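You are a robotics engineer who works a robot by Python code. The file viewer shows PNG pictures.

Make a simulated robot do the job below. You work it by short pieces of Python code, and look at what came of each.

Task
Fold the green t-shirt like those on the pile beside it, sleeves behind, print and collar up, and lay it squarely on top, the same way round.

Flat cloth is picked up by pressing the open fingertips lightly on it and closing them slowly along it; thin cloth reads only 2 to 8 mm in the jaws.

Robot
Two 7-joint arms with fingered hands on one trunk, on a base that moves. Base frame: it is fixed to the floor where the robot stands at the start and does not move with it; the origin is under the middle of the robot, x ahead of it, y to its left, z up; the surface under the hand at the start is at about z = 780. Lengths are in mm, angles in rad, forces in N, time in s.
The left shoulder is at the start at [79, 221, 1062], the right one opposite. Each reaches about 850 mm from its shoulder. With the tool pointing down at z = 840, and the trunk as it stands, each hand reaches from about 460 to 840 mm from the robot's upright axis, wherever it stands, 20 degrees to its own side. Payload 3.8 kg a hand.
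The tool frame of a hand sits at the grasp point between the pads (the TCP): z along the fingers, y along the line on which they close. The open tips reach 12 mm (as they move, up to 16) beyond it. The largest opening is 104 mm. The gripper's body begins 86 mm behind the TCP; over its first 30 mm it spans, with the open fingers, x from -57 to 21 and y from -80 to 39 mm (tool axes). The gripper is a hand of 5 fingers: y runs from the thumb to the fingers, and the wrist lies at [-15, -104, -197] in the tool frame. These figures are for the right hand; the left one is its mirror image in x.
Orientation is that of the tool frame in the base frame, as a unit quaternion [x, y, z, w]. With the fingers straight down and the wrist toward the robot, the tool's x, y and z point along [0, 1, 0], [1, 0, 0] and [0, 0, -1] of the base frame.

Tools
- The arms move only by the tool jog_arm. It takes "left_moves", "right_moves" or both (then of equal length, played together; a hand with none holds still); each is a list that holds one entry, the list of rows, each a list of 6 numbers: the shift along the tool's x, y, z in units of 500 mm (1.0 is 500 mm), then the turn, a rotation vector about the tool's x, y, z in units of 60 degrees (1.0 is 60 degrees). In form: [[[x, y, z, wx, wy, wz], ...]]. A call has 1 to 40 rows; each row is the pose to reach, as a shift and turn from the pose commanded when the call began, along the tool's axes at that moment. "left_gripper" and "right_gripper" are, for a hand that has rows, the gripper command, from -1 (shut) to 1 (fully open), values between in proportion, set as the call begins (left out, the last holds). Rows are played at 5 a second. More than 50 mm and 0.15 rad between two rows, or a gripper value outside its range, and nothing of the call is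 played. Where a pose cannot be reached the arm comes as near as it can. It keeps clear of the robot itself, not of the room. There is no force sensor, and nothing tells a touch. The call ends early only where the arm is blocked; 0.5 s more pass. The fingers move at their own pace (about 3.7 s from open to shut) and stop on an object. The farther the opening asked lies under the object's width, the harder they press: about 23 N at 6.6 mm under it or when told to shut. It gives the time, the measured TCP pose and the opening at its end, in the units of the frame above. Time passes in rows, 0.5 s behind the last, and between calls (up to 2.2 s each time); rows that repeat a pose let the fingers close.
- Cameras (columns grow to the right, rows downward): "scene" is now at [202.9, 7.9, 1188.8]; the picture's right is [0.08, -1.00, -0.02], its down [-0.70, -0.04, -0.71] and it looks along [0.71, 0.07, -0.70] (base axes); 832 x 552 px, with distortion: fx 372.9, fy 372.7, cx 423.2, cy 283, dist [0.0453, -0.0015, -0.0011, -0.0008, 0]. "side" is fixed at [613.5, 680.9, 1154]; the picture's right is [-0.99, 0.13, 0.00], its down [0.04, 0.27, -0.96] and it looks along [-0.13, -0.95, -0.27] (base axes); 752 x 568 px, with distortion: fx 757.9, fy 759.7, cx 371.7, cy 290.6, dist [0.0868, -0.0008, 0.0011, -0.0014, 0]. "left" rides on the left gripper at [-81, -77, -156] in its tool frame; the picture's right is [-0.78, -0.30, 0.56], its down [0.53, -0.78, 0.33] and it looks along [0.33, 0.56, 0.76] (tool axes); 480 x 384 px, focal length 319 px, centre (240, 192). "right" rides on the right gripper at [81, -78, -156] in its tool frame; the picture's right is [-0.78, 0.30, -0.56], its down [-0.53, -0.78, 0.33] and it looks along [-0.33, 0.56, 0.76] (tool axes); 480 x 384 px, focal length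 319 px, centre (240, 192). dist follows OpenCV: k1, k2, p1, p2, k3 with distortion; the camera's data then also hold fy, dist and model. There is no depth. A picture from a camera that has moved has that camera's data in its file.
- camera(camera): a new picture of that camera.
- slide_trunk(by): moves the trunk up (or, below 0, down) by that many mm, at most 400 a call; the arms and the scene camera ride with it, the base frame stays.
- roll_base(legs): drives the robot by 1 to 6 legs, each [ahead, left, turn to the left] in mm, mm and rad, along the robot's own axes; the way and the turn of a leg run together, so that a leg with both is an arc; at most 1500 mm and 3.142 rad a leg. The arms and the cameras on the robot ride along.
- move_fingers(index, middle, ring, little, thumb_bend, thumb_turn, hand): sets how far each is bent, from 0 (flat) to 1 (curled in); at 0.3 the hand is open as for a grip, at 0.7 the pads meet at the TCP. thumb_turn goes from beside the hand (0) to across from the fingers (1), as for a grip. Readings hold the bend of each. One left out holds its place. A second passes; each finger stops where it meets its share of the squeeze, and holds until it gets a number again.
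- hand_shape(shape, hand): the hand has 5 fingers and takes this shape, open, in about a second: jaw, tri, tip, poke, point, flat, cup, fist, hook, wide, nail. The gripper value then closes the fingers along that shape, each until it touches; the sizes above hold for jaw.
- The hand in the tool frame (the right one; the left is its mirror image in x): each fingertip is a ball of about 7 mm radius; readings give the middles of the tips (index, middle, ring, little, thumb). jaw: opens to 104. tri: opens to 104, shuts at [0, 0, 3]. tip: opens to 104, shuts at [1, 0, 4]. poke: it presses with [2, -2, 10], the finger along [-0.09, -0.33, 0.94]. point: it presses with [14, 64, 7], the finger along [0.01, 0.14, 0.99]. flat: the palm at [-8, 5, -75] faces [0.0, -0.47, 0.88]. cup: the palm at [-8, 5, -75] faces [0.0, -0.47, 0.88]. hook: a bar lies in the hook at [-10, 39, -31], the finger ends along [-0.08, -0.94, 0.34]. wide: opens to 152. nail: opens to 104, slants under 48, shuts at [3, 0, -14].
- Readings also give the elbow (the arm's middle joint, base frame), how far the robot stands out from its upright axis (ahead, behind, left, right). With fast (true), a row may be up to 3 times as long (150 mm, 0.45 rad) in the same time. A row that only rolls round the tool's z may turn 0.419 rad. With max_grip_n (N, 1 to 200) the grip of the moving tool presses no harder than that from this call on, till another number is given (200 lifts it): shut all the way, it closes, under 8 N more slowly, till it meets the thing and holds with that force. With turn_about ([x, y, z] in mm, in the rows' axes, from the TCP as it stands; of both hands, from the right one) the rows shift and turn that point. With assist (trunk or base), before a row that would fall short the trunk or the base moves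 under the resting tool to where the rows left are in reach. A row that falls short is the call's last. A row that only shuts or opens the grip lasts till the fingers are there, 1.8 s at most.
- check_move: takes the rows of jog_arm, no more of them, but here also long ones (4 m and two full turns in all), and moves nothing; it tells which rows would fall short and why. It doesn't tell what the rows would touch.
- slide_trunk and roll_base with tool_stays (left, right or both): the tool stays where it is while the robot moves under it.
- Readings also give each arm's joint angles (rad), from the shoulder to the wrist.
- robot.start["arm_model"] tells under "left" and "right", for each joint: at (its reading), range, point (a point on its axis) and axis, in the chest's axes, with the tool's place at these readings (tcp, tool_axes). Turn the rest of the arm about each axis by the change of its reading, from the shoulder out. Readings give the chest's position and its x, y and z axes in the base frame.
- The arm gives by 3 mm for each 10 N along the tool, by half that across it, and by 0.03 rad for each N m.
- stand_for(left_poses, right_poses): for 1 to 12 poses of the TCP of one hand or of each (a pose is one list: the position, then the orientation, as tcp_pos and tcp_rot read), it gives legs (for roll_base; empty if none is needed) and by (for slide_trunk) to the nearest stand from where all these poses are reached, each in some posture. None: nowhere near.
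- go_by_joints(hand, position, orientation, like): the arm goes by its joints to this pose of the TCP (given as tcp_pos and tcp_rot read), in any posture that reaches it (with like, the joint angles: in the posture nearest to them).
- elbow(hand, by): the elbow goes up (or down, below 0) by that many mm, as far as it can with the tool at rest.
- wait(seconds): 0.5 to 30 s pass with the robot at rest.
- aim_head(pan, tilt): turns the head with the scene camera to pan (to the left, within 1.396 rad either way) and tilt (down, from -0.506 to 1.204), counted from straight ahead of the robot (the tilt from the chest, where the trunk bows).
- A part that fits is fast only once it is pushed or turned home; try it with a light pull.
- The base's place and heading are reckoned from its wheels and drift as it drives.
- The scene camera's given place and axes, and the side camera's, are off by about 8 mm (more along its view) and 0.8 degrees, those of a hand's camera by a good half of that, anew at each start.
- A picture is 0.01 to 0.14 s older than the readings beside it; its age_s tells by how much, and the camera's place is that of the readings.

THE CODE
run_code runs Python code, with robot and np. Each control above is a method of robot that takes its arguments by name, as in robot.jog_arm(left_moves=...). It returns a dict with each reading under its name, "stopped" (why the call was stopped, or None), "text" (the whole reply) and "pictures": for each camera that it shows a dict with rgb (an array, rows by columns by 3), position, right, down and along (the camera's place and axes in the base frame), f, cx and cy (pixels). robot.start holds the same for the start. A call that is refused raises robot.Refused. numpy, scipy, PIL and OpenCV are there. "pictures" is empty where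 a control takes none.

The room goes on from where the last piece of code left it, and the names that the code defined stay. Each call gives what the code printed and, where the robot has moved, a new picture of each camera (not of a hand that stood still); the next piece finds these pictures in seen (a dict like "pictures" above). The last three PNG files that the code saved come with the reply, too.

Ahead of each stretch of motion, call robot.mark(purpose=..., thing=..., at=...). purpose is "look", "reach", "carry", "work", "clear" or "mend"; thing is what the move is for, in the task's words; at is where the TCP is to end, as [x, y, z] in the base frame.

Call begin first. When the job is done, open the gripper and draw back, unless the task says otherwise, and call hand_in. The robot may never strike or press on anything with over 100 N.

Request:
begin()

```text
The code runs in /workdir/runs/start0.
t: 0.0
left_tcp_pos: [441.5, 211.1, 1102.8]
left_tcp_rot: [0.706, 0.708, 0.001, 0.004]
left_opening: 103.6
left_shape: jaw
left_bend: [0.3, 0.3, 0.3, 0.3, 0.3, 0.97]
left_fingertips: [[-5.9, 58.3, 2.4], [11.3, 58.6, 4.7], [27.7, 60.1, 0.3], [43.2, 56.6, -19.5], [-0.2, -58.6, 1.9]]
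left_joint angles: [1.74, 0.974, -0.648, 2.147, 1.384, -2.007, 0.951]
left_elbow: [259.2, 452.9, 1072.1]
right_tcp_pos: [451.8, -200.5, 996.5]
right_tcp_rot: [0.705, 0.71, 0.002, -0.001]
right_opening: 103.6
right_shape: jaw
right_bend: [0.3, 0.3, 0.3, 0.3, 0.3, 0.97]
right_fingertips: [[6.5, 58.0, 2.6], [-11.3, 58.2, 4.5], [-28.2, 58.7, 0.2], [-43.0, 57.0, -18.7], [0.3, -59.5, 1.9]]
right_joint angles: [1.288, 1.002, -0.517, 2.34, 1.15, -1.88, 0.955]
right_elbow: [239.1, -458.9, 999.0]
trunk travel left (down, up): [-150.0, 306.0]
robot x, y, heading: [-1.1, -1.6, 0.001]
stands out: [530.0, 320.0, 530.0, 540.0]
chest position: [40.7, 0.0, 1071.6]
chest axes: [[0.97, 0.0, -0.243], [0.0, 1.0, 0.0], [0.243, 0.0, 0.97]]
head pan, tilt: [0.08, 0.536]
at 0 s; pictures: scene, right, left, side
```

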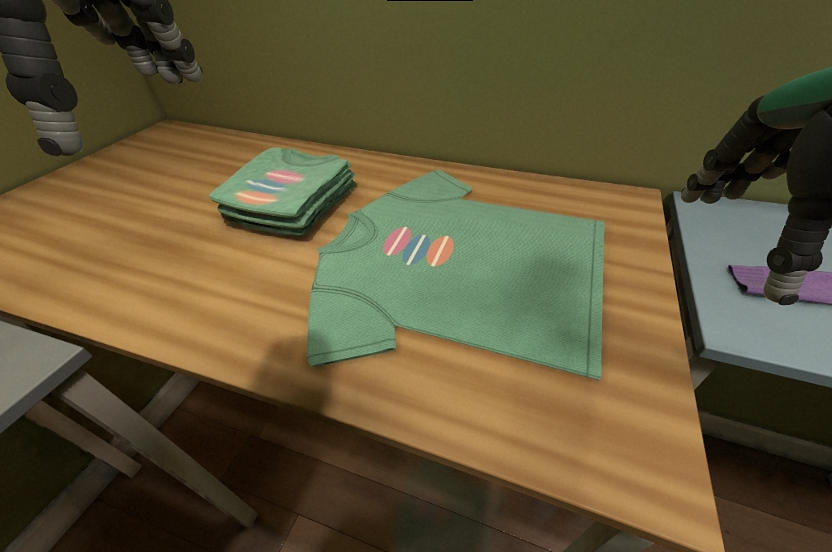

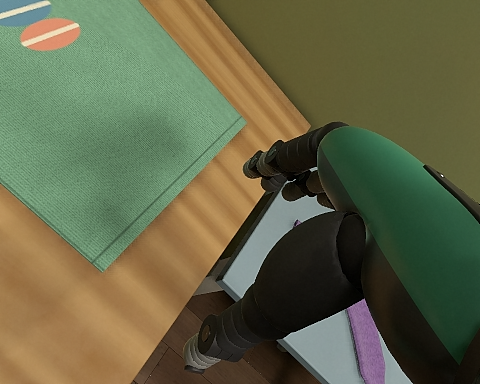

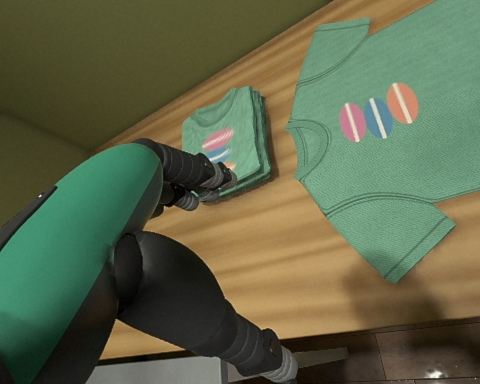

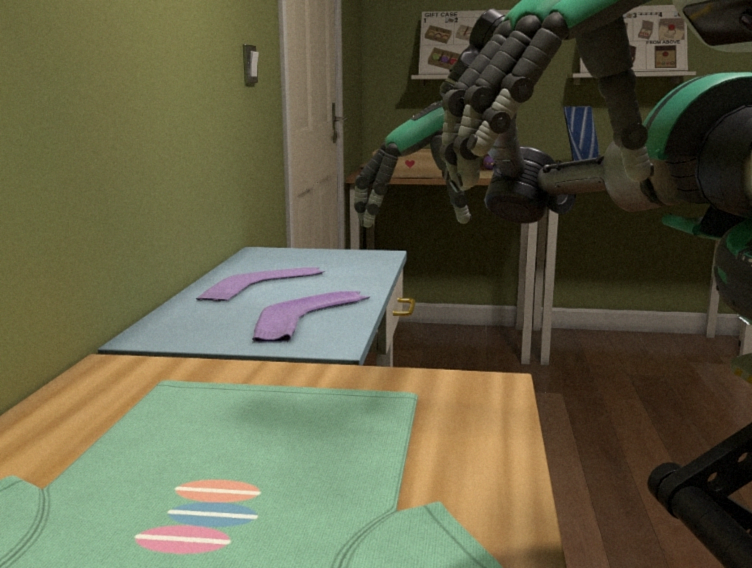

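```python
import cv2, json
from PIL import Image
S=robot.start
print(S.keys())
for k,p in S['pictures'].items():
    print(k,{a:(b if a!='rgb' else b.shape) for a,b in p.items()})
print(S['arm_model'])
print(S['text'])
```

```text
dict_keys(['stopped', 'text', 't', 'left_tcp_pos', 'left_tcp_rot', 'left_opening', 'left_shape', 'left_bend', 'left_fingertips', 'left_joint angles', 'left_elbow', 'right_tcp_pos', 'right_tcp_rot', 'right_opening', 'right_shape', 'right_bend', 'right_fingertips', 'right_joint angles', 'right_elbow', 'trunk travel left (down, up)', 'robot x, y, heading', 'stands out', 'chest position', 'chest axes', 'head pan, tilt', 'pictures', 'arm_model'])
scene {'position': array([ 202.9,    7.9, 1188.8]), 'right': array([ 0.0775, -0.9968, -0.0194]), 'down': array([-0.7029, -0.0408, -0.7101]), 'along': array([ 0.707 ,  0.0687, -0.7038]), 'f': 372.9, 'cx': 423.2, 'cy': 283.0, 'fy': 372.7, 'dist': array([ 0.0453, -0.0015, -0.0011, -0.0008,  0.    ]), 'model': 'radial', 'age_s': 0.043, 'rgb': (552, 832, 3)}
right {'position': array([ 373.5, -119.4, 1152.6]), 'right': array([ 0.3005, -0.7759,  0.5547]), 'down': array([-0.7728, -0.5389, -0.3351]), 'along': array([ 0.559 , -0.328 , -0.7616]), 'f': 318.9, 'cx': 240.0, 'cy': 192.0, 'age_s': 0.046, 'rgb': (384, 480, 3)}
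left {'position': array([ 363.4,  130.1, 1257.6]), 'right': array([-0.2912, -0.779 , -0.5552]), 'down': array([-0.7757,  0.5321, -0.3396]), 'along': array([ 0.56  ,  0.3317, -0.7592]), 'f': 318.9, 'cx': 240.0, 'cy': 192.0, 'age_s': 0.05, 'rgb': (384, 480, 3)}
side {'position': array([ 613.5,  680.9, 1154. ]), 'right': array([-0.9912,  0.1322,  0.    ]), 'down': array([ 0.0354,  0.2655, -0.9634]), 'along': array([-0.1274, -0.955 , -0.2679]), 'f': 757.9, 'cx': 371.7, 'cy': 290.6, 'fy': 759.7, 'dist': array([ 0.0868, -0.0008,  0.0011, -0.0014,  0.    ]), 'model': 'radial', 'age_s': 0.092, 'rgb': (568, 752, 3)}
{'left': {'at': [1.74062, 0.97459, -0.64717, 2.14745, 1.38335, -2.00765, 0.9512], 'range': [[-1.15192, 2.96706], [-0.40143, 2.56563], [-2.56563, 2.56563], [0.03491, 2.51327], [-2.86234, 2.86234], [-2.00713, 2.00713], [-3.00197, 3.00197]], 'point': [[39.6, 152.1, 0.2], [39.6, 221.1, 0.2], [88.1, 293.6, 8.5], [211.8, 452.7, 53.7], [231.0, 390.7, 141.3], [230.3, 226.7, 292.5], [273.4, 226.6, 258.3]], 'axis': [[0.0, -1.0, 0.0], [-0.1694, 0.0, 0.9856], [-0.5533, -0.8275, -0.0951], [0.7528, -0.4479, -0.4824], [0.0028, 0.735, -0.6781], [-0.5064, -0.5837, -0.6347], [-0.7825, 0.0018, 0.6226]], 'slides': [False, False, False, False, False, False, False], 'tcp': [380.8, 211.2, 127.8], 'tool_axes': [[-0.0008, 1.0, -0.004], [0.9682, 0.0018, 0.2502], [0.2502, -0.0037, -0.9682]]}, 'right': {'at': [1.28823, 1.00182, -0.51662, 2.33979, 1.15017, -1.88024, 0.95487], 'range': [[-1.15192, 2.96706], [-0.40143, 2.56563], [-2.56563, 2.56563], [0.03491, 2.51327], [-2.86234, 2.86234], [-2.00713, 2.00713], [-3.00197, 3.00197]], 'point': [[39.6, -152.1, 0.2], [39.6, -221.1, 0.2], [85.0, -294.9, -12.9], [209.7, -459.3, -22.3], [244.6, -390.1, 54.5], [267.2, -216.8, 193.0], [310.1, -216.4, 158.5]],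 'axis': [[0.0, -1.0, 0.0], [-0.2785, 0.0, -0.9604], [0.5174, -0.8425, -0.15], [-0.566, -0.4684, 0.6784], [0.1014, 0.7771, 0.6212], [0.5157, -0.575, 0.6352], [0.7795, 0.0072, -0.6264]], 'slides': [False, False, False, False, False, False, False], 'tcp': [416.7, -200.3, 27.5], 'tool_axes': [[-0.0077, 1.0, 0.002], [0.9694, 0.0069, 0.2456], [0.2455, 0.0038, -0.9694]]}}
t: 0.0
left_tcp_pos: [441.5, 211.1, 1102.8]
left_tcp_rot: [0.706, 0.708, 0.001, 0.004]
left_opening: 103.6
left_shape: jaw
left_bend: [0.3, 0.3, 0.3, 0.3, 0.3, 0.97]
left_fingertips: [[-5.9, 58.3, 2.4], [11.3, 58.6, 4.7], [27.7, 60.1, 0.3], [43.2, 56.6, -19.5], [-0.2, -58.6, 1.9]]
left_joint angles: [1.74, 0.974, -0.648, 2.147, 1.384, -2.007, 0.951]
left_elbow: [259.2, 452.9, 1072.1]
right_tcp_pos: [451.8, -200.5, 996.5]
right_tcp_rot: [0.705, 0.71, 0.002, -0.001]
right_opening: 103.6
right_shape: jaw
right_bend: [0.3, 0.3, 0.3, 0.3, 0.3, 0.97]
right_fingertips: [[6.5, 58.0, 2.6], [-11.3, 58.2, 4.5], [-28.2, 58.7, 0.2], [-43.0, 57.0, -18.7], [0.3, -59.5, 1.9]]
right_joint angles: [1.288, 1.002, -0.517, 2.34, 1.15, -1.88, 0.955]
right_elbow: [239.1, -458.9, 999.0]
trunk travel left (down, up): [-150.0, 306.0]
robot x, y, heading: [-1.1, -1.6, 0.001]
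stands out: [530.0, 320.0, 530.0, 540.0]
chest position: [40.7, 0.0, 1071.6]
chest axes: [[0.97, 0.0, -0.243], [0.0, 1.0, 0.0], [0.243, 0.0, 0.97]]
head pan, tilt: [0.08, 0.536]
at 0 s; pictures: none, as the robot has not moved
```

```python
from scipy.spatial.transform import Rotation as Rot
def Kof(p):
    return np.array([[p['f'],0,p['cx']],[0,p.get('fy',p['f']),p['cy']],[0,0,1.]]), np.array(p.get('dist',np.zeros(5)),float)
def Rof(p):
    return np.array([p['right'],p['down'],p['along']],float)
def proj(p,P):
    P=np.atleast_2d(np.array(P,float))
    K,d=Kof(p)
    c=(P-np.array(p['position']))@Rof(p).T
    z=np.where(c[:,2]>1,c[:,2],np.nan)
    x=c[:,0]/z;y=c[:,1]/z
    r2=x*x+y*y
    k=1+d[0]*r2+d[1]*r2*r2+d[4]*r2**3
    xd=x*k+2*d[2]*x*y+d[3]*(r2+2*x*x)
    yd=y*k+d[2]*(r2+2*y*y)+2*d[3]*x*y
    o=np.stack([K[0,0]*xd+K[0,2],K[1,1]*yd+K[1,2]],1)
    o[r2>4]=np.nan
    return o
def ray(p,uv):
    K,d=Kof(p)
    n=cv2.undistortPoints(np.array(uv,float).reshape(-1,1,2),K,d).reshape(-1,2)
    v=np.c_[n,np.ones(len(n))]@Rof(p)
    return v/np.linalg.norm(v,axis=1,keepdims=True)
def bp(p,uv,z=780):
    v=ray(p,uv);o=np.array(p['position'])
    t=(z-o[2])/v[:,2]
    return o+v*t[:,None]
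def tri(obs):
    A=np.zeros((3,3));b=np.zeros(3);L=[]
    for p,uv in obs:
        v=ray(p,[uv])[0];o=np.array(p['position']);M=np.eye(3)-np.outer(v,v);A+=M;b+=M@o;L.append((M,o))
    X=np.linalg.solve(A,b)
    return X,[round(float(np.linalg.norm(M@(X-o))),1) for M,o in L]
def top(p,z=780,xr=(250,1000),yr=(-350,650),s=1.0,grid=50):
    # picture: up = +x, left = +y
    H=int((xr[1]-xr[0])*s);W=int((yr[1]-yr[0])*s)
    X,Y=np.meshgrid(xr[1]-np.arange(H)/s,yr[1]-np.arange(W)/s,indexing='ij')
    uv=proj(p,np.c_[X.ravel(),Y.ravel(),np.full(X.size,z)]).reshape(H,W,2)
    uv=np.nan_to_num(uv,nan=-10).astype(np.float32)
    im=cv2.remap(np.ascontiguousarray(p['rgb']),uv[...,0],uv[...,1],cv2.INTER_CUBIC)
    if grid:
        o=im.copy()
        for x in range(int(np.ceil(xr[0]/grid)*grid),xr[1],grid):
            r=int((xr[1]-x)*s);cv2.line(o,(0,r),(W,r),(255,255,255),1)
        for y in range(int(np.ceil(yr[0]/grid)*grid),yr[1],grid):
            c=int((yr[1]-y)*s);cv2.line(o,(c,0),(c,H),(255,255,255),1)
        im=cv2.addWeighted(im,0.8,o,0.2,0)
        for x in range(int(np.ceil(xr[0]/grid)*grid),xr[1],grid):
            r=int((xr[1]-x)*s);cv2.putText(im,str(x),(0,r),0,0.4,(255,255,0),1)
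        for y in range(int(np.ceil(yr[0]/grid)*grid),yr[1],grid):
            c=int((yr[1]-y)*s);cv2.putText(im,str(y),(c,12),0,0.4,(255,255,0),1)
    return im
def save(im,n): Image.fromarray(im).save(n)
def crop(p,box,k=4):
    im=p['rgb'][box[1]:box[3],box[0]:box[2]]
    return cv2.resize(im,None,fx=k,fy=k,interpolation=cv2.INTER_CUBIC)
P0=S['pictures']
save(top(P0['scene'],s=1.2,xr=(200,1050),yr=(-350,700)),'a.png')
save(crop(P0['scene'],(195,130,375,250),6),'b.png')
save(crop(P0['left'],(160,70,320,220),6),'c.png')
```

```text
at 0 s; pictures: a.png, b.png, c.png
```

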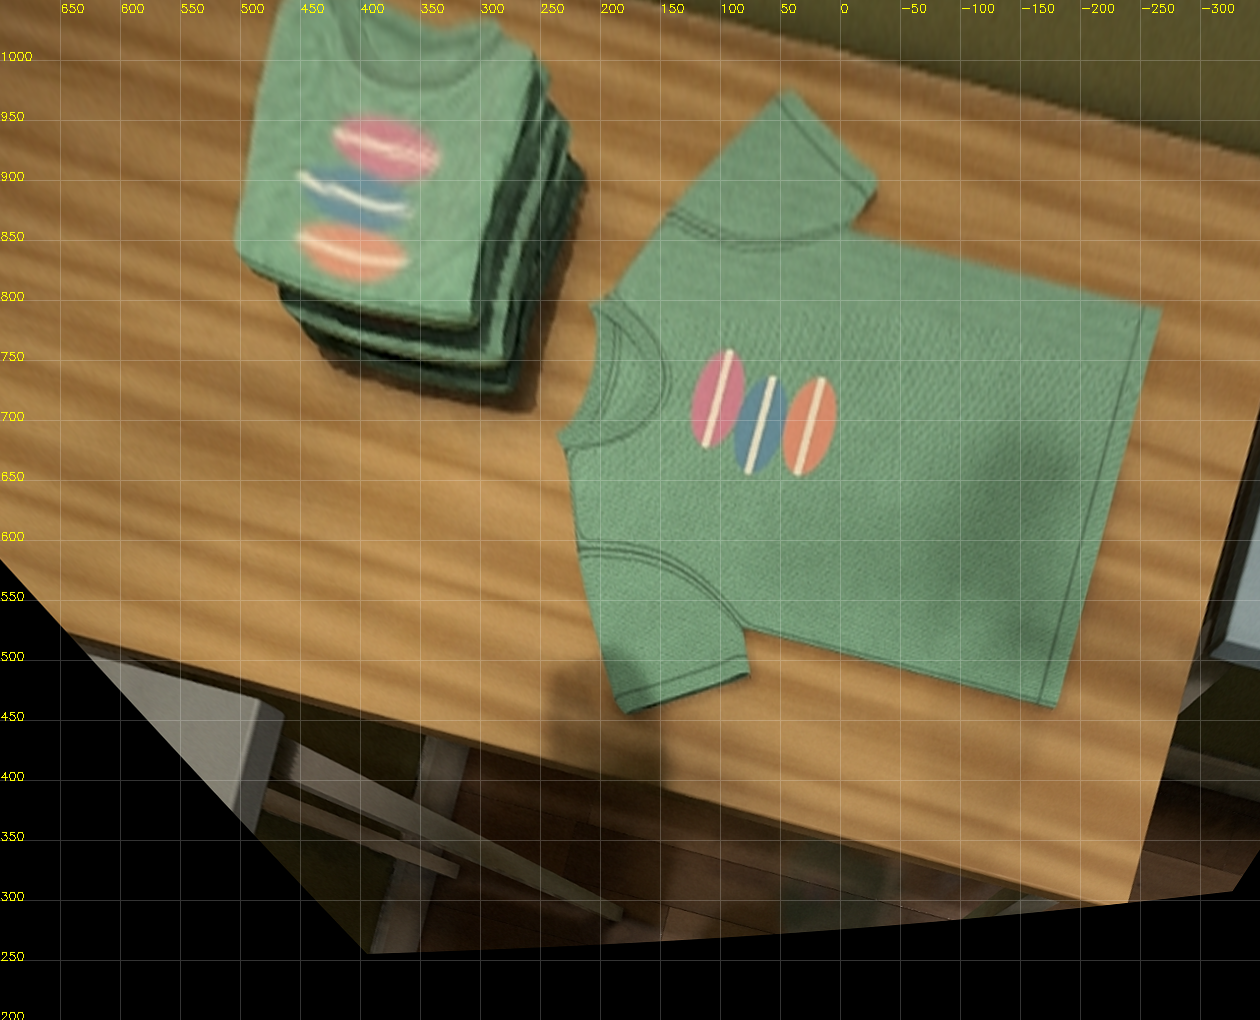

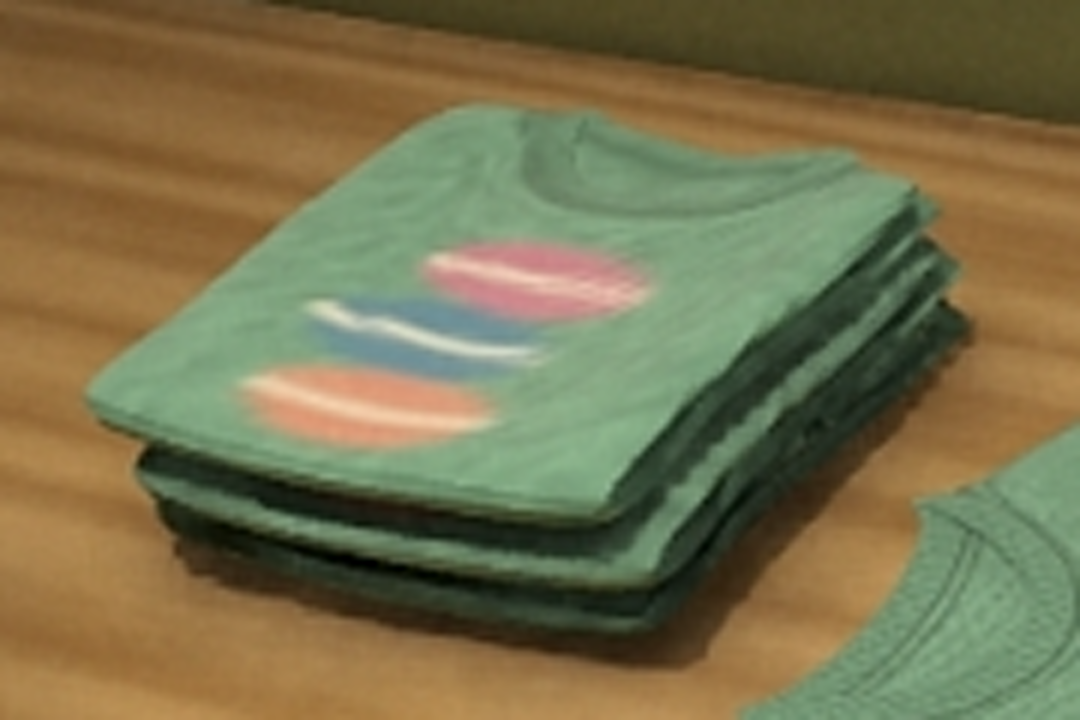

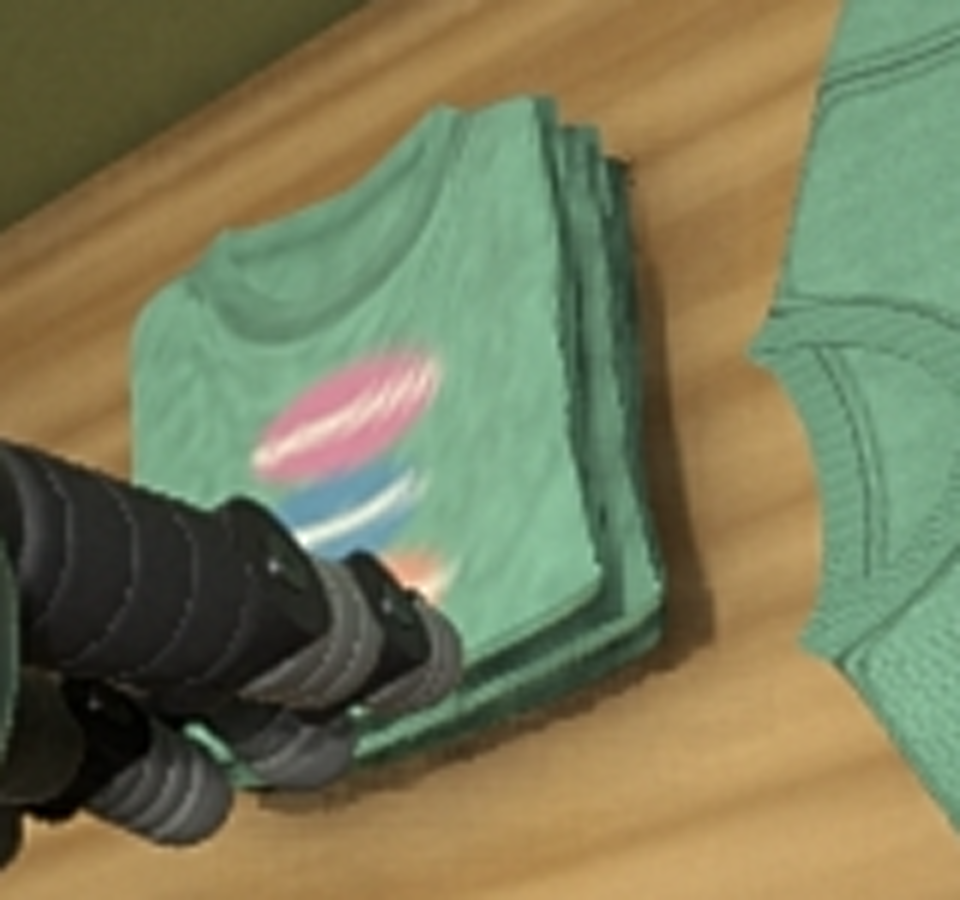

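```python
sc,lf,rt,sd=P0['scene'],P0['left'],P0['right'],P0['side']
def blobs(p,roi=None):
    hsv=cv2.cvtColor(p['rgb'],cv2.COLOR_RGB2HSV)
    return hsv
save(top(lf,s=1.2,xr=(200,1050),yr=(-350,700)),'a.png')
save(top(rt,s=1.2,xr=(200,1050),yr=(-350,700)),'b.png')
save(top(sd,s=1.2,xr=(200,1050),yr=(-350,700)),'c.png')
b=lambda u,v:(195+(u+.5)/6-.5,130+(v+.5)/6-.5)
c=lambda u,v:(160+(u+.5)/6-.5,70+(v+.5)/6-.5)
for n,u1,u2 in [('far right top',(915,185),(530,97)),('near right top',(610,505),(598,575)),('pink',(537,280),(347,412)),('collar R',(850,152),(443,105)),('collar L',(585,112),(222,234)),('flat collar far',(918,500),(750,352)),('near right bot',(655,625),(660,635)),('far right bot',(970,320),(630,165))]:
    print(n,tri([(sc,b(*u1)),(lf,c(*u2))]))
print('orange',tri([(sc,(440.5,251)),(lf,(402,103)),(rt,(50.5,34.5)),(sd,(217.5,491))]))
print('hem near',tri([(sc,(600.5,378.5)),(rt,(104,271.5)),(sd,(417,393.5))]))
print('hem far',tri([(sc,(605,221)),(rt,(247,121.5)),(sd,(161,380.5))]))
```

```text
far right top (array([861.84727839, 212.10434638, 852.99478727]), [1.1, 1.1])
near right top (array([690.29635683, 257.92062824, 847.28019213]), [1.5, 1.5])
pink (array([798.22635013, 311.78955923, 852.53055107]), [0.0, 0.0])
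collar R (array([891.47863561, 240.5743131 , 849.08424849]), [0.7, 0.7])
collar L (array([911.40644859, 334.27253644, 851.27189994]), [0.3, 0.3])
flat collar far (array([764.42886223, 198.36165469, 801.24456232]), [1.1, 1.1])
near right bot (array([693.82537909, 259.89229125, 803.69213379]), [3.6, 3.6])
far right bot (array([858.57709352, 201.3980866 , 807.39146267]), [1.9, 1.9])
orange (array([672.49568462,  29.53216654, 790.70289532]), [7.3, 4.2, 7.0, 6.6])
hem near (array([ 450.33577349, -166.90423273,  789.69643426]), [8.3, 4.6, 7.8])
hem far (array([ 760.56271748, -245.81758581,  794.80851919]), [11.6, 7.4, 8.3])
at 0 s; pictures: a.png, b.png, c.png
```

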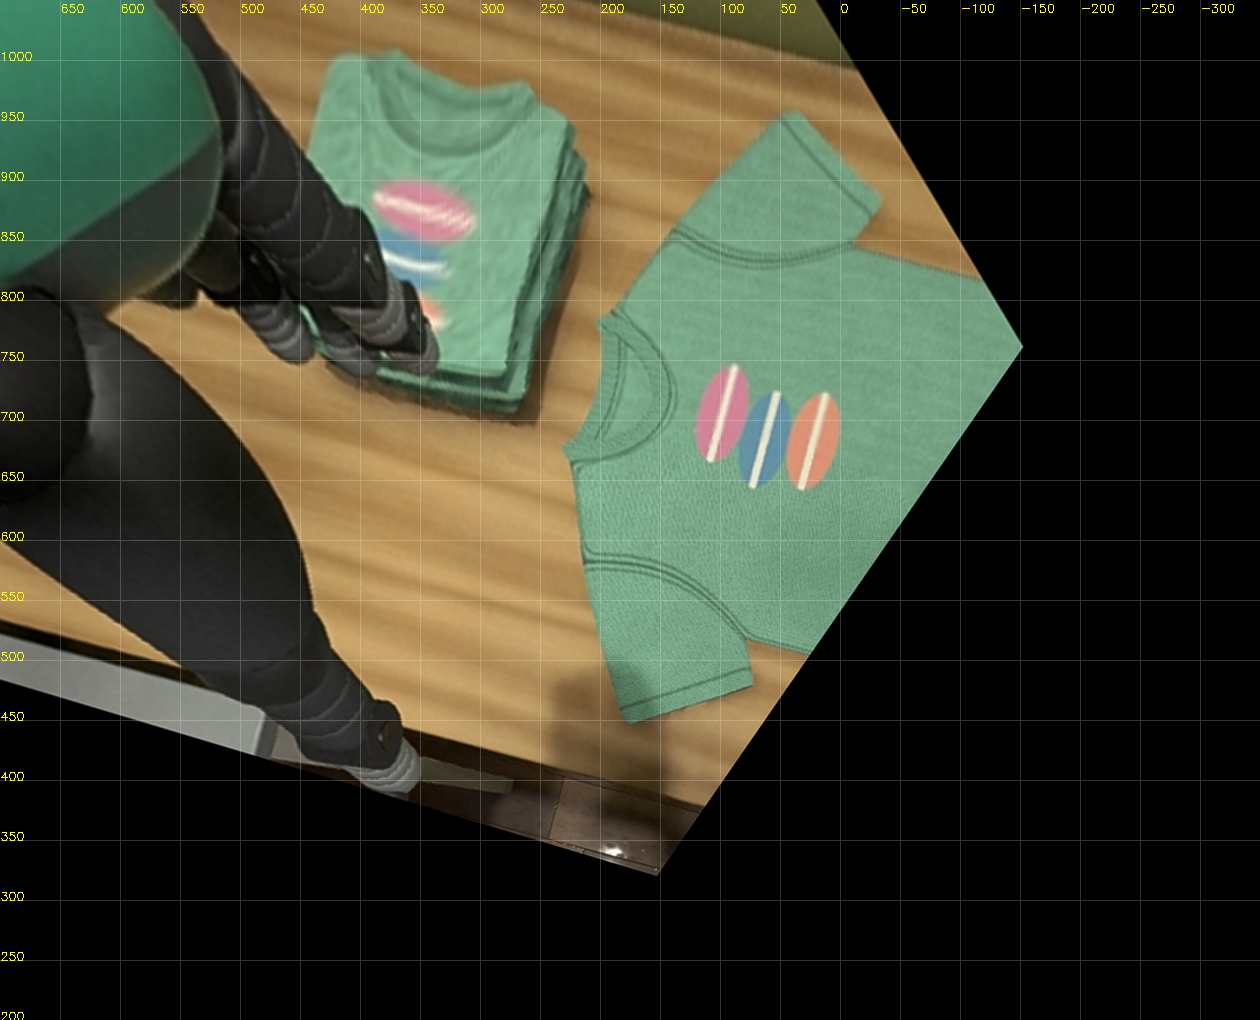

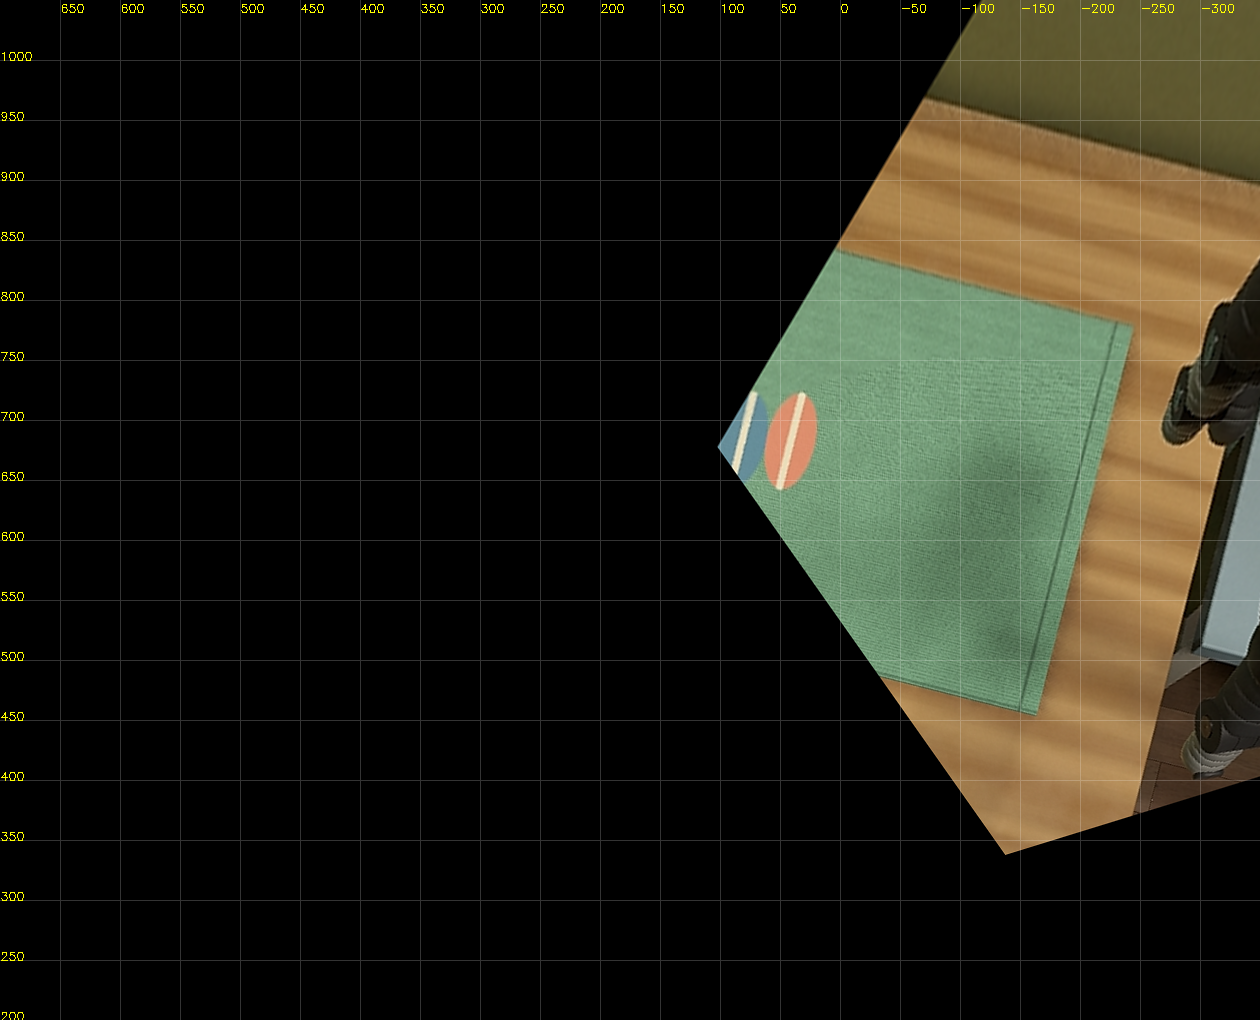

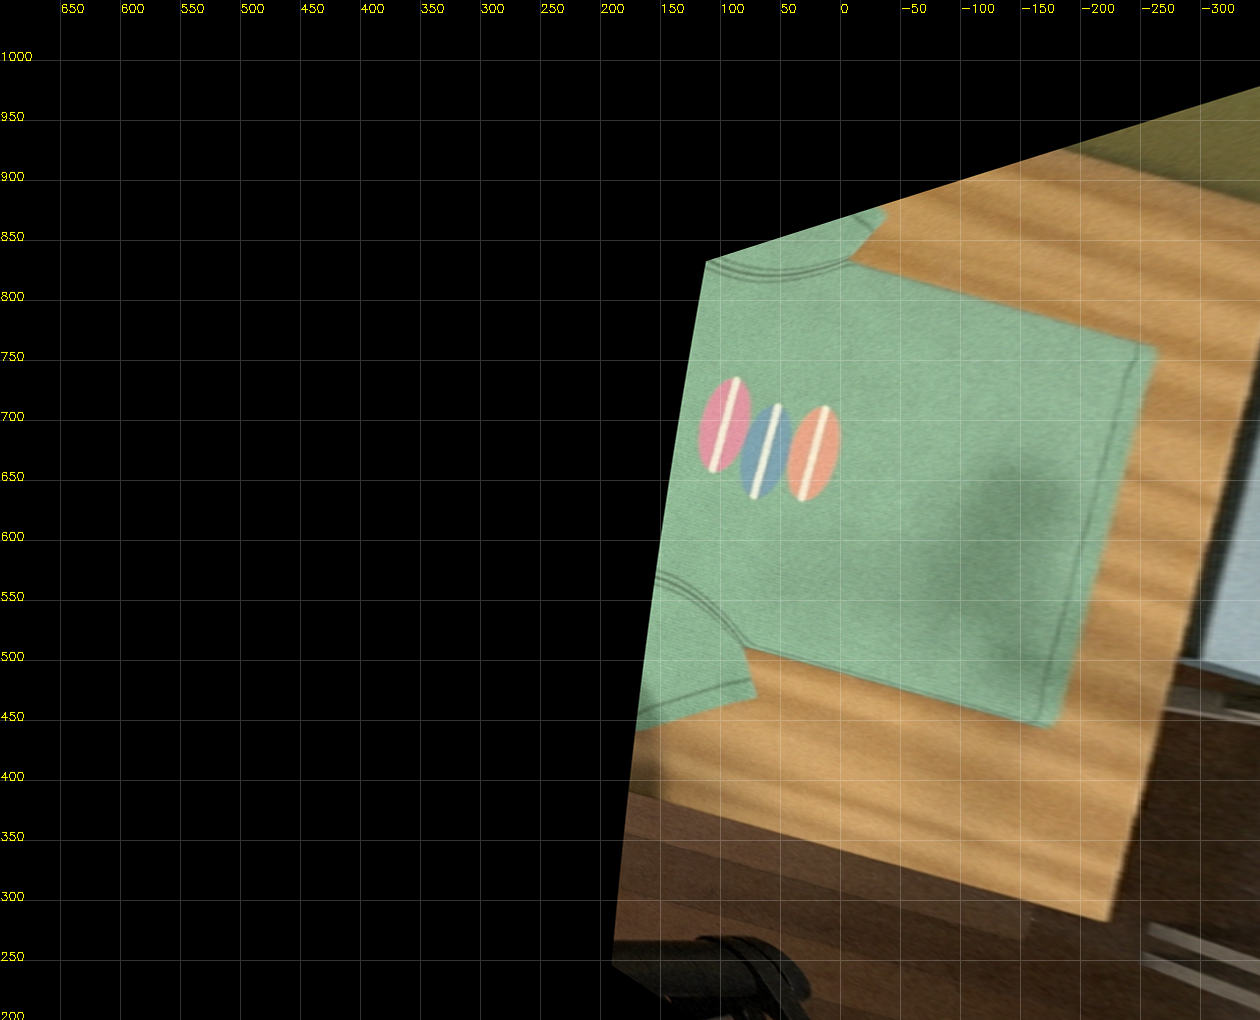

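```python
def tips_world(r,h):
    R=Rot.from_quat(r[h+'_tcp_rot']).as_matrix()
    return np.array(r[h+'_tcp_pos'])+np.array(r[h+'_fingertips'])@R.T
def overlay(p,pts,k=2,rad=7):
    im=cv2.resize(p['rgb'],None,fx=k,fy=k,interpolation=cv2.INTER_CUBIC)
    im=np.clip(255*(im/255.)**0.7,0,255).astype(np.uint8)
    for P,uv in zip(pts,proj(p,pts)):
        if np.isfinite(uv).all():
            d=np.linalg.norm(P-p['position'])
            cv2.circle(im,(int((uv[0]+.5)*k),int((uv[1]+.5)*k)),int(rad*p['f']/d*k),(255,0,0),1)
    return im
T=np.r_[tips_world(S,'left'),tips_world(S,'right')]
save(overlay(sc,T),'a.png')
save(overlay(sd,T,k=3)[0:800,900:2100],'b.png')
x1=crop(sc,(295,200,425,375),5); x2=crop(rt,(70,105,260,280),5)
save(np.hstack([x1,x2]),'c.png')
```

```text
at 0 s; pictures: a.png, b.png, c.png
```

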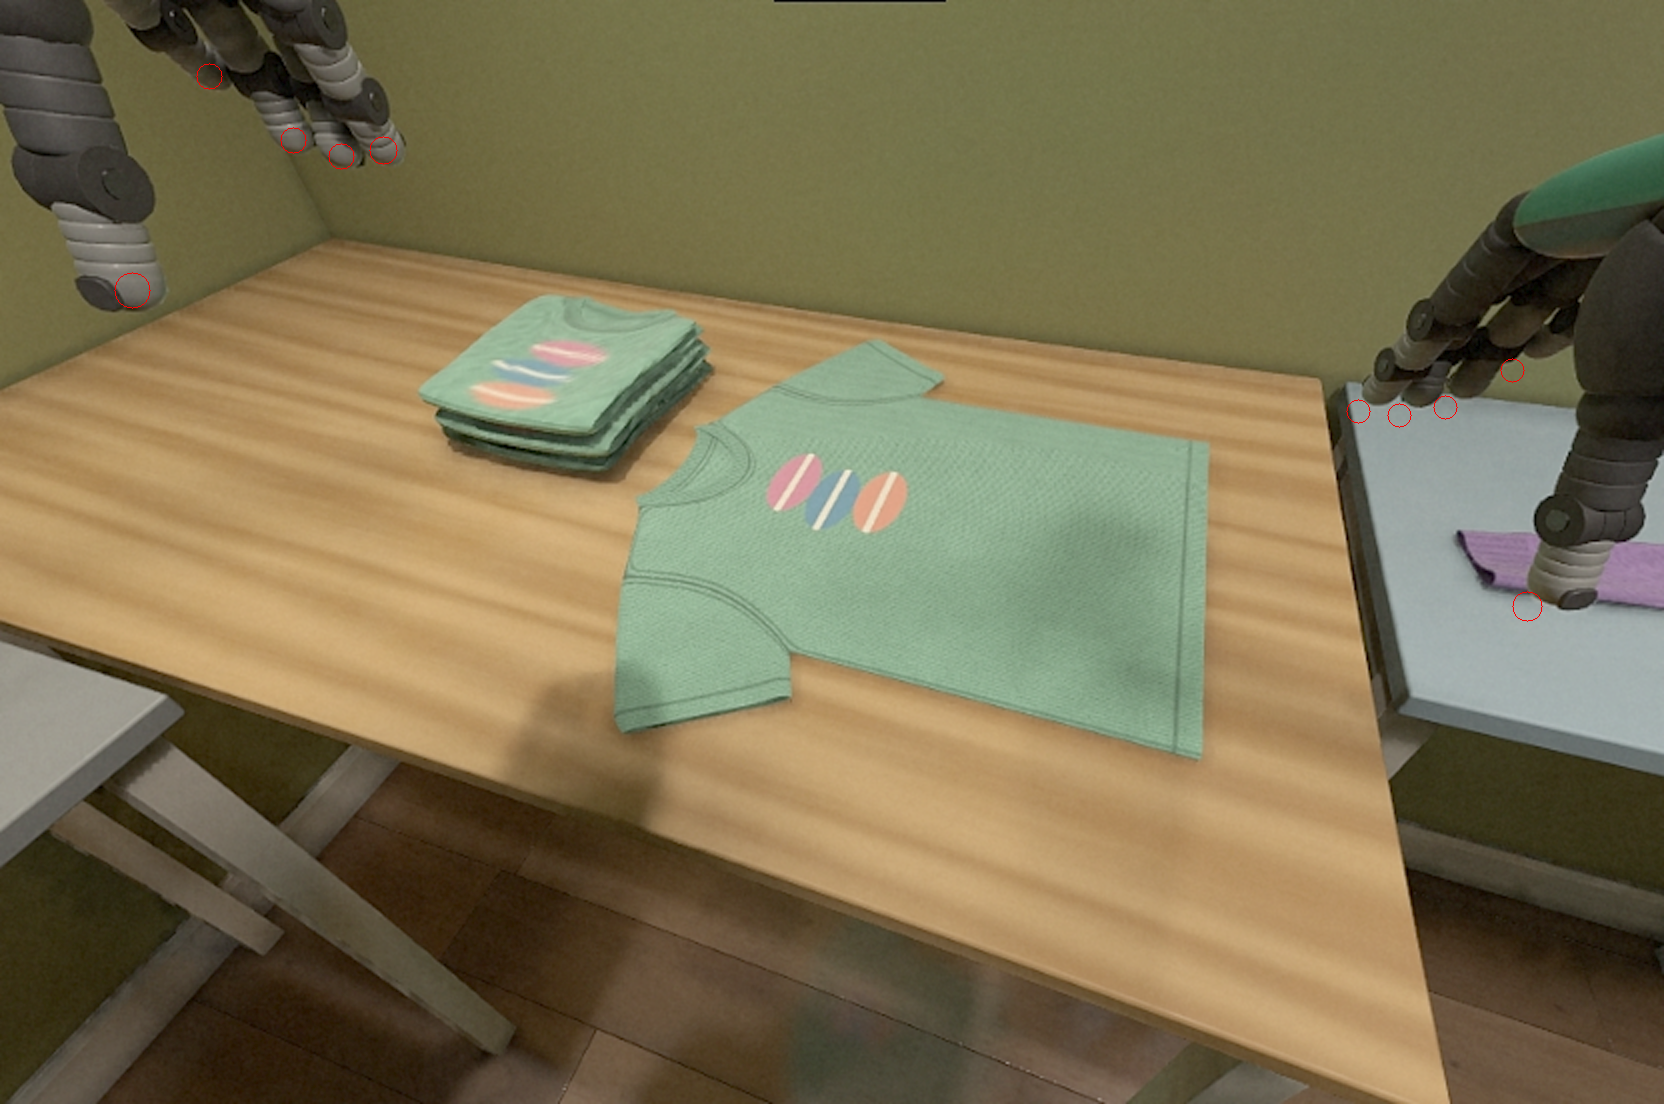

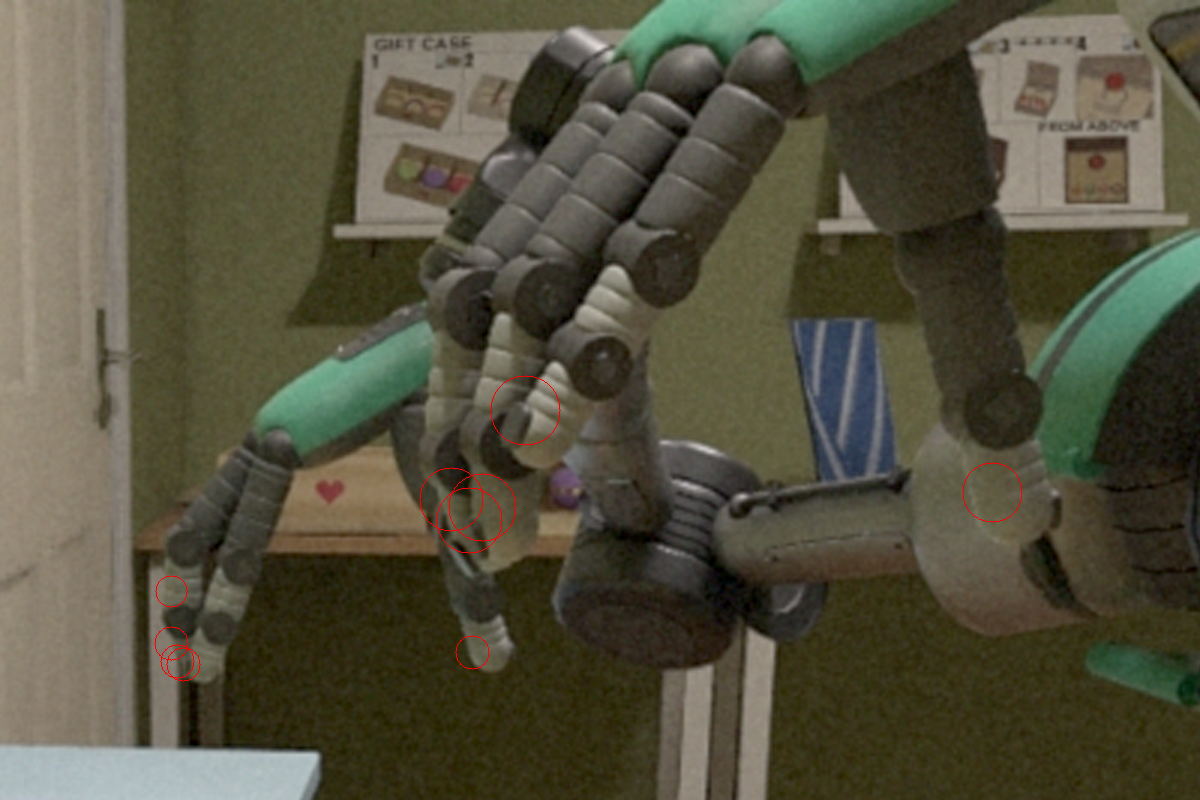

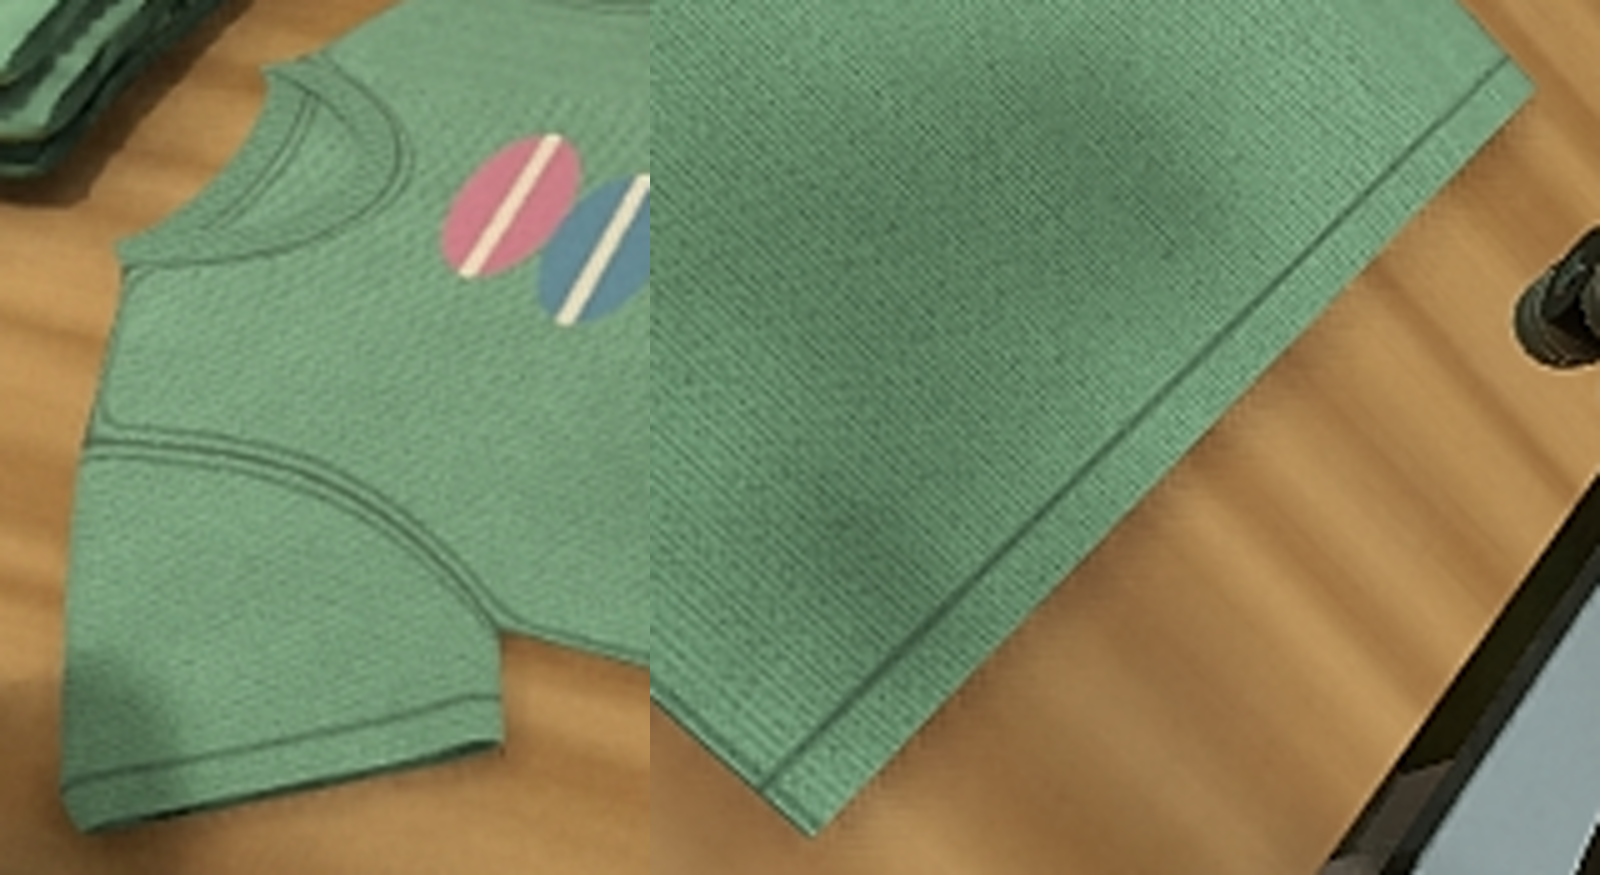

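```python
from scipy.optimize import least_squares
obsR={'scene':dict(p1=(730,350),p2=(706,446),b1=(773,377),b2=(748,473),o1=(822,378),o2=(797,475),cf=(591,305),cn=(558,434),an=(746,626),af=(853,230),snl=(750,674),snu=(624,713),sfu=(790,89),sfl=(878,183),hn=(1055,707),hf=(1161,310)),
'left':dict(p1=(735,366),p2=(711,461),b1=(777,392),b2=(752,488),o1=(825,393),o2=(801,490),cf=(597,322),cn=(563,449),an=(746,636),af=(854,243),snl=(753,685),snu=(628,723),sfu=(793,109),sfl=(882,199)),
'right':dict(b1=(754,392),o1=(802,393),o2=(779,489),hn=(1036,715),hf=(1133,325)),
'side':dict(p1=(737,377),p2=(712,472),b1=(778,404),b2=(753,498),o1=(826,406),o2=(801,501),an=(745,646),af=(849,260),snl=(757,697),hn=(1055,728),hf=(1158,348))}
obs={c:{k:proj(P0[c],[1050-v[1]/1.2,700-v[0]/1.2,780])[0] for k,v in d.items()} for c,d in obsR.items()}
names=list(obs['scene']); cams=['scene','left','right','side']
def adj(p,d):
    q=dict(p); R=Rof(p); 
    Rn=Rot.from_rotvec(d[3:6]).as_matrix()@R
    q['position']=np.array(p['position'])+d[:3]@R
    q['right'],q['down'],q['along']=Rn
    return q
tipobs=[('scene',0,(385/2,146/2)),('scene',1,(342/2,151/2)),('scene',2,(292/2,135/2)),('scene',4,(130/2,285/2)),('scene',5,(1378/2,391/2)),('scene',6,(1419/2,393/2)),('scene',7,(1466/2,383/2)),('scene',9,(1555/2,586/2)),
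('side',4,((900+1005)/3,512/3)),('side',9,((900+488)/3,652/3)),('side',5,((900+200)/3,665/3)),('side',3,((900+543)/3,432/3))]
p3=[((915,185),(530,97)),((610,505),(598,575)),((537,280),(347,412)),((850,152),(443,105)),((585,112),(222,234))]
X0=np.array([bp(P0['left'] if n in obs['left'] else P0['scene'],[obs['left' if n in obs['left'] else 'scene'][n]],785)[0,:2] for n in names])
def unpack(x):
    return {c:x[6*i:6*i+6] for i,c in enumerate(cams)},x[24],x[25:28],x[28:31],x[31:].reshape(-1,2)
def res(x):
    D,z,el,er,X=unpack(x);r=[]
    C={c:adj(P0[c],D[c]) for c in cams}
    C['left']['position']=C['left']['position']+el;C['right']['position']=C['right']['position']+er
    for c in cams:
        k=1 if c in('scene','side') else .55
        r+=list(D[c][:3]/(k*np.array([4,4,7])))+list(D[c][3:]/(k*.009))
        for n,uv in obs[c].items():
            r+=list((proj(C[c],np.r_[X[names.index(n)],z])[0]-uv)/(0.7 if c!='side' else 1.2))
    for c,i,uv in tipobs:
        r+=list((proj(C[c],T[i]+(el if i<5 else er))[0]-uv)/3.5)
    r+=list(el/2.2)+list(er/2.2)+[(z-785)/10]
    return np.array(r)
x0=np.r_[np.zeros(24),785,np.zeros(6),X0.ravel()]
sol=least_squares(res,x0,x_scale='jac');D,zt,el,er,X=unpack(sol.x)
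cov=np.linalg.inv(sol.jac.T@sol.jac)
np.set_printoptions(precision=3,suppress=True,linewidth=150)
print(sol.cost,len(sol.fun),zt,np.sqrt(cov[24,24]),el,er);print(D)
LM=dict(zip(names,X));print(LM)
C0={c:adj(P0[c],D[c]) for c in cams};C0['left']['position']+=el;C0['right']['position']+=er
for u1,u2 in p3: print(tri([(C0['scene'],b(*u1)),(C0['left'],c_(*u2))]) if False else tri([(C0['scene'],(195+(u1[0]+.5)/6-.5,130+(u1[1]+.5)/6-.5)),(C0['left'],(160+(u2[0]+.5)/6-.5,70+(u2[1]+.5)/6-.5))]))
ax=(LM['an']+LM['af']+LM['cn']+LM['cf'])/4-(LM['hn']+LM['hf'])/2;print('axis',np.degrees(np.arctan2(ax[1],ax[0])))
print('table edge',bp(C0['scene'],[(0,310),(300,401),(600,531),(661,190),(724,551),(165,120)],zt-5))
```

```text
20.223377111880662 147 787.7580009901314 2.695018011210502 [-0.06   1.365 -1.744] [ 0.663 -1.402  1.659]
{'scene': array([-1.025,  2.744,  2.958,  0.003,  0.008, -0.004]), 'left': array([-0.678, -0.598,  1.161,  0.003,  0.004,  0.   ]), 'right': array([ 1.595,  2.224,  1.649,  0.008, -0.003, -0.005]), 'side': array([ 0.549, -2.607,  0.746,  0.   ,  0.008, -0.002])}
{'p1': array([738.669,  93.862]), 'p2': array([660.888, 113.301]), 'b1': array([716.83 ,  59.459]), 'b2': array([639.344,  79.58 ]), 'o1': array([715.666,  20.27 ]), 'o2': array([637.409,  39.817]), 'cf': array([774.669, 206.705]), 'cn': array([671.11 , 233.765]), 'an': array([517.726,  83.131]), 'af': array([837.209,  -2.888]), 'snl': array([477.69 ,  77.919]), 'snu': array([446.767, 180.02 ]), 'sfu': array([947.396,  46.941]), 'sfl': array([873.084, -25.019]), 'hn': array([ 451.478, -168.046]), 'hf': array([ 766.812, -250.441])}
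(array([871.704, 220.142, 842.839]), [0.1, 0.1])
(array([695.741, 265.74 , 838.752]), [0.5, 0.5])
(array([805.88 , 321.074, 843.665]), [1.0, 1.0])
(array([901.985, 249.302, 838.841]), [0.5, 0.5])
(array([922.028, 344.786, 841.59 ]), [1.3, 1.3])
axis 74.98646019063456
table edge [[ 517.843  644.471  782.758]
 [ 402.6    179.853  782.758]
 [ 299.566 -130.498  782.758]
 [ 879.716 -384.209  782.758]
 [ 295.36  -229.134  782.758]
 [1188.261  798.923  782.758]]
at 0 s; pictures: none, as the robot has not moved
```

```python
TH=np.radians(-15.0)
E1=np.array([np.cos(TH),np.sin(TH),0]);E2=np.array([-np.sin(TH),np.cos(TH),0]);EZ=np.array([0,0,1.])
RT=np.array([E1,E2,EZ]).T
def W(a,b,z): return RT@np.array([a,b,z],float)
def AB(P): return np.array(P)@RT
def topT(p,z=787,ar=(300,1000),br=(-120,720),s=1.4,grid=50):
    q=dict(p)
    for k in('position','right','down','along'): q[k]=np.array(p[k])@RT
    return top(q,z,ar,br,s,grid)
for n in names: print(n,AB(np.r_[LM[n],787])[:2])
save(topT(C0['scene']),'a.png')
save(np.hstack([topT(C0[c],841,(560,900),(380,700),2.5,20) for c in('scene','left')]),'b.png')
print('edge',AB(bp(C0['scene'],[(0,310),(300,401),(600,531),(661,190),(724,551),(165,120)],782)))
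for y in (-100,0,100):
    v=ray(C0['side'],[(648,483),(715,240)]);o=C0['side']['position'];print(y,o+v*((y-o[1])/v[:,1])[:,None])
```

```text
p1 [689.207 281.846]
p2 [609.045 280.491]
b1 [677.016 242.962]
b2 [596.962 242.343]
o1 [686.034 204.807]
o2 [605.384 203.434]
cf [694.773 400.161]
cn [587.739 399.496]
an [478.569 214.295]
af [809.43  213.896]
snl [441.246 198.899]
snu [384.951 289.518]
sfu [902.965 290.546]
sfl [849.809 201.805]
hn [479.588 -45.469]
hf [805.502 -43.442]
edge [[ 333.66   757.849  782.   ]
 [ 342.613  278.334  782.   ]
 [ 323.378  -48.725  782.   ]
 [ 950.605 -143.816  782.   ]
 [ 344.885 -145.271  782.   ]
 [ 942.404 1081.165  782.   ]]
-100 [[ 182.372 -100.     686.428]
 [ 133.188 -100.     980.988]]
0 [[ 237.582    0.     746.702]
 [ 194.707    0.    1003.478]]
100 [[ 292.791  100.     806.977]
 [ 256.226  100.    1025.967]]
at 0 s; pictures: a.png, b.png
```

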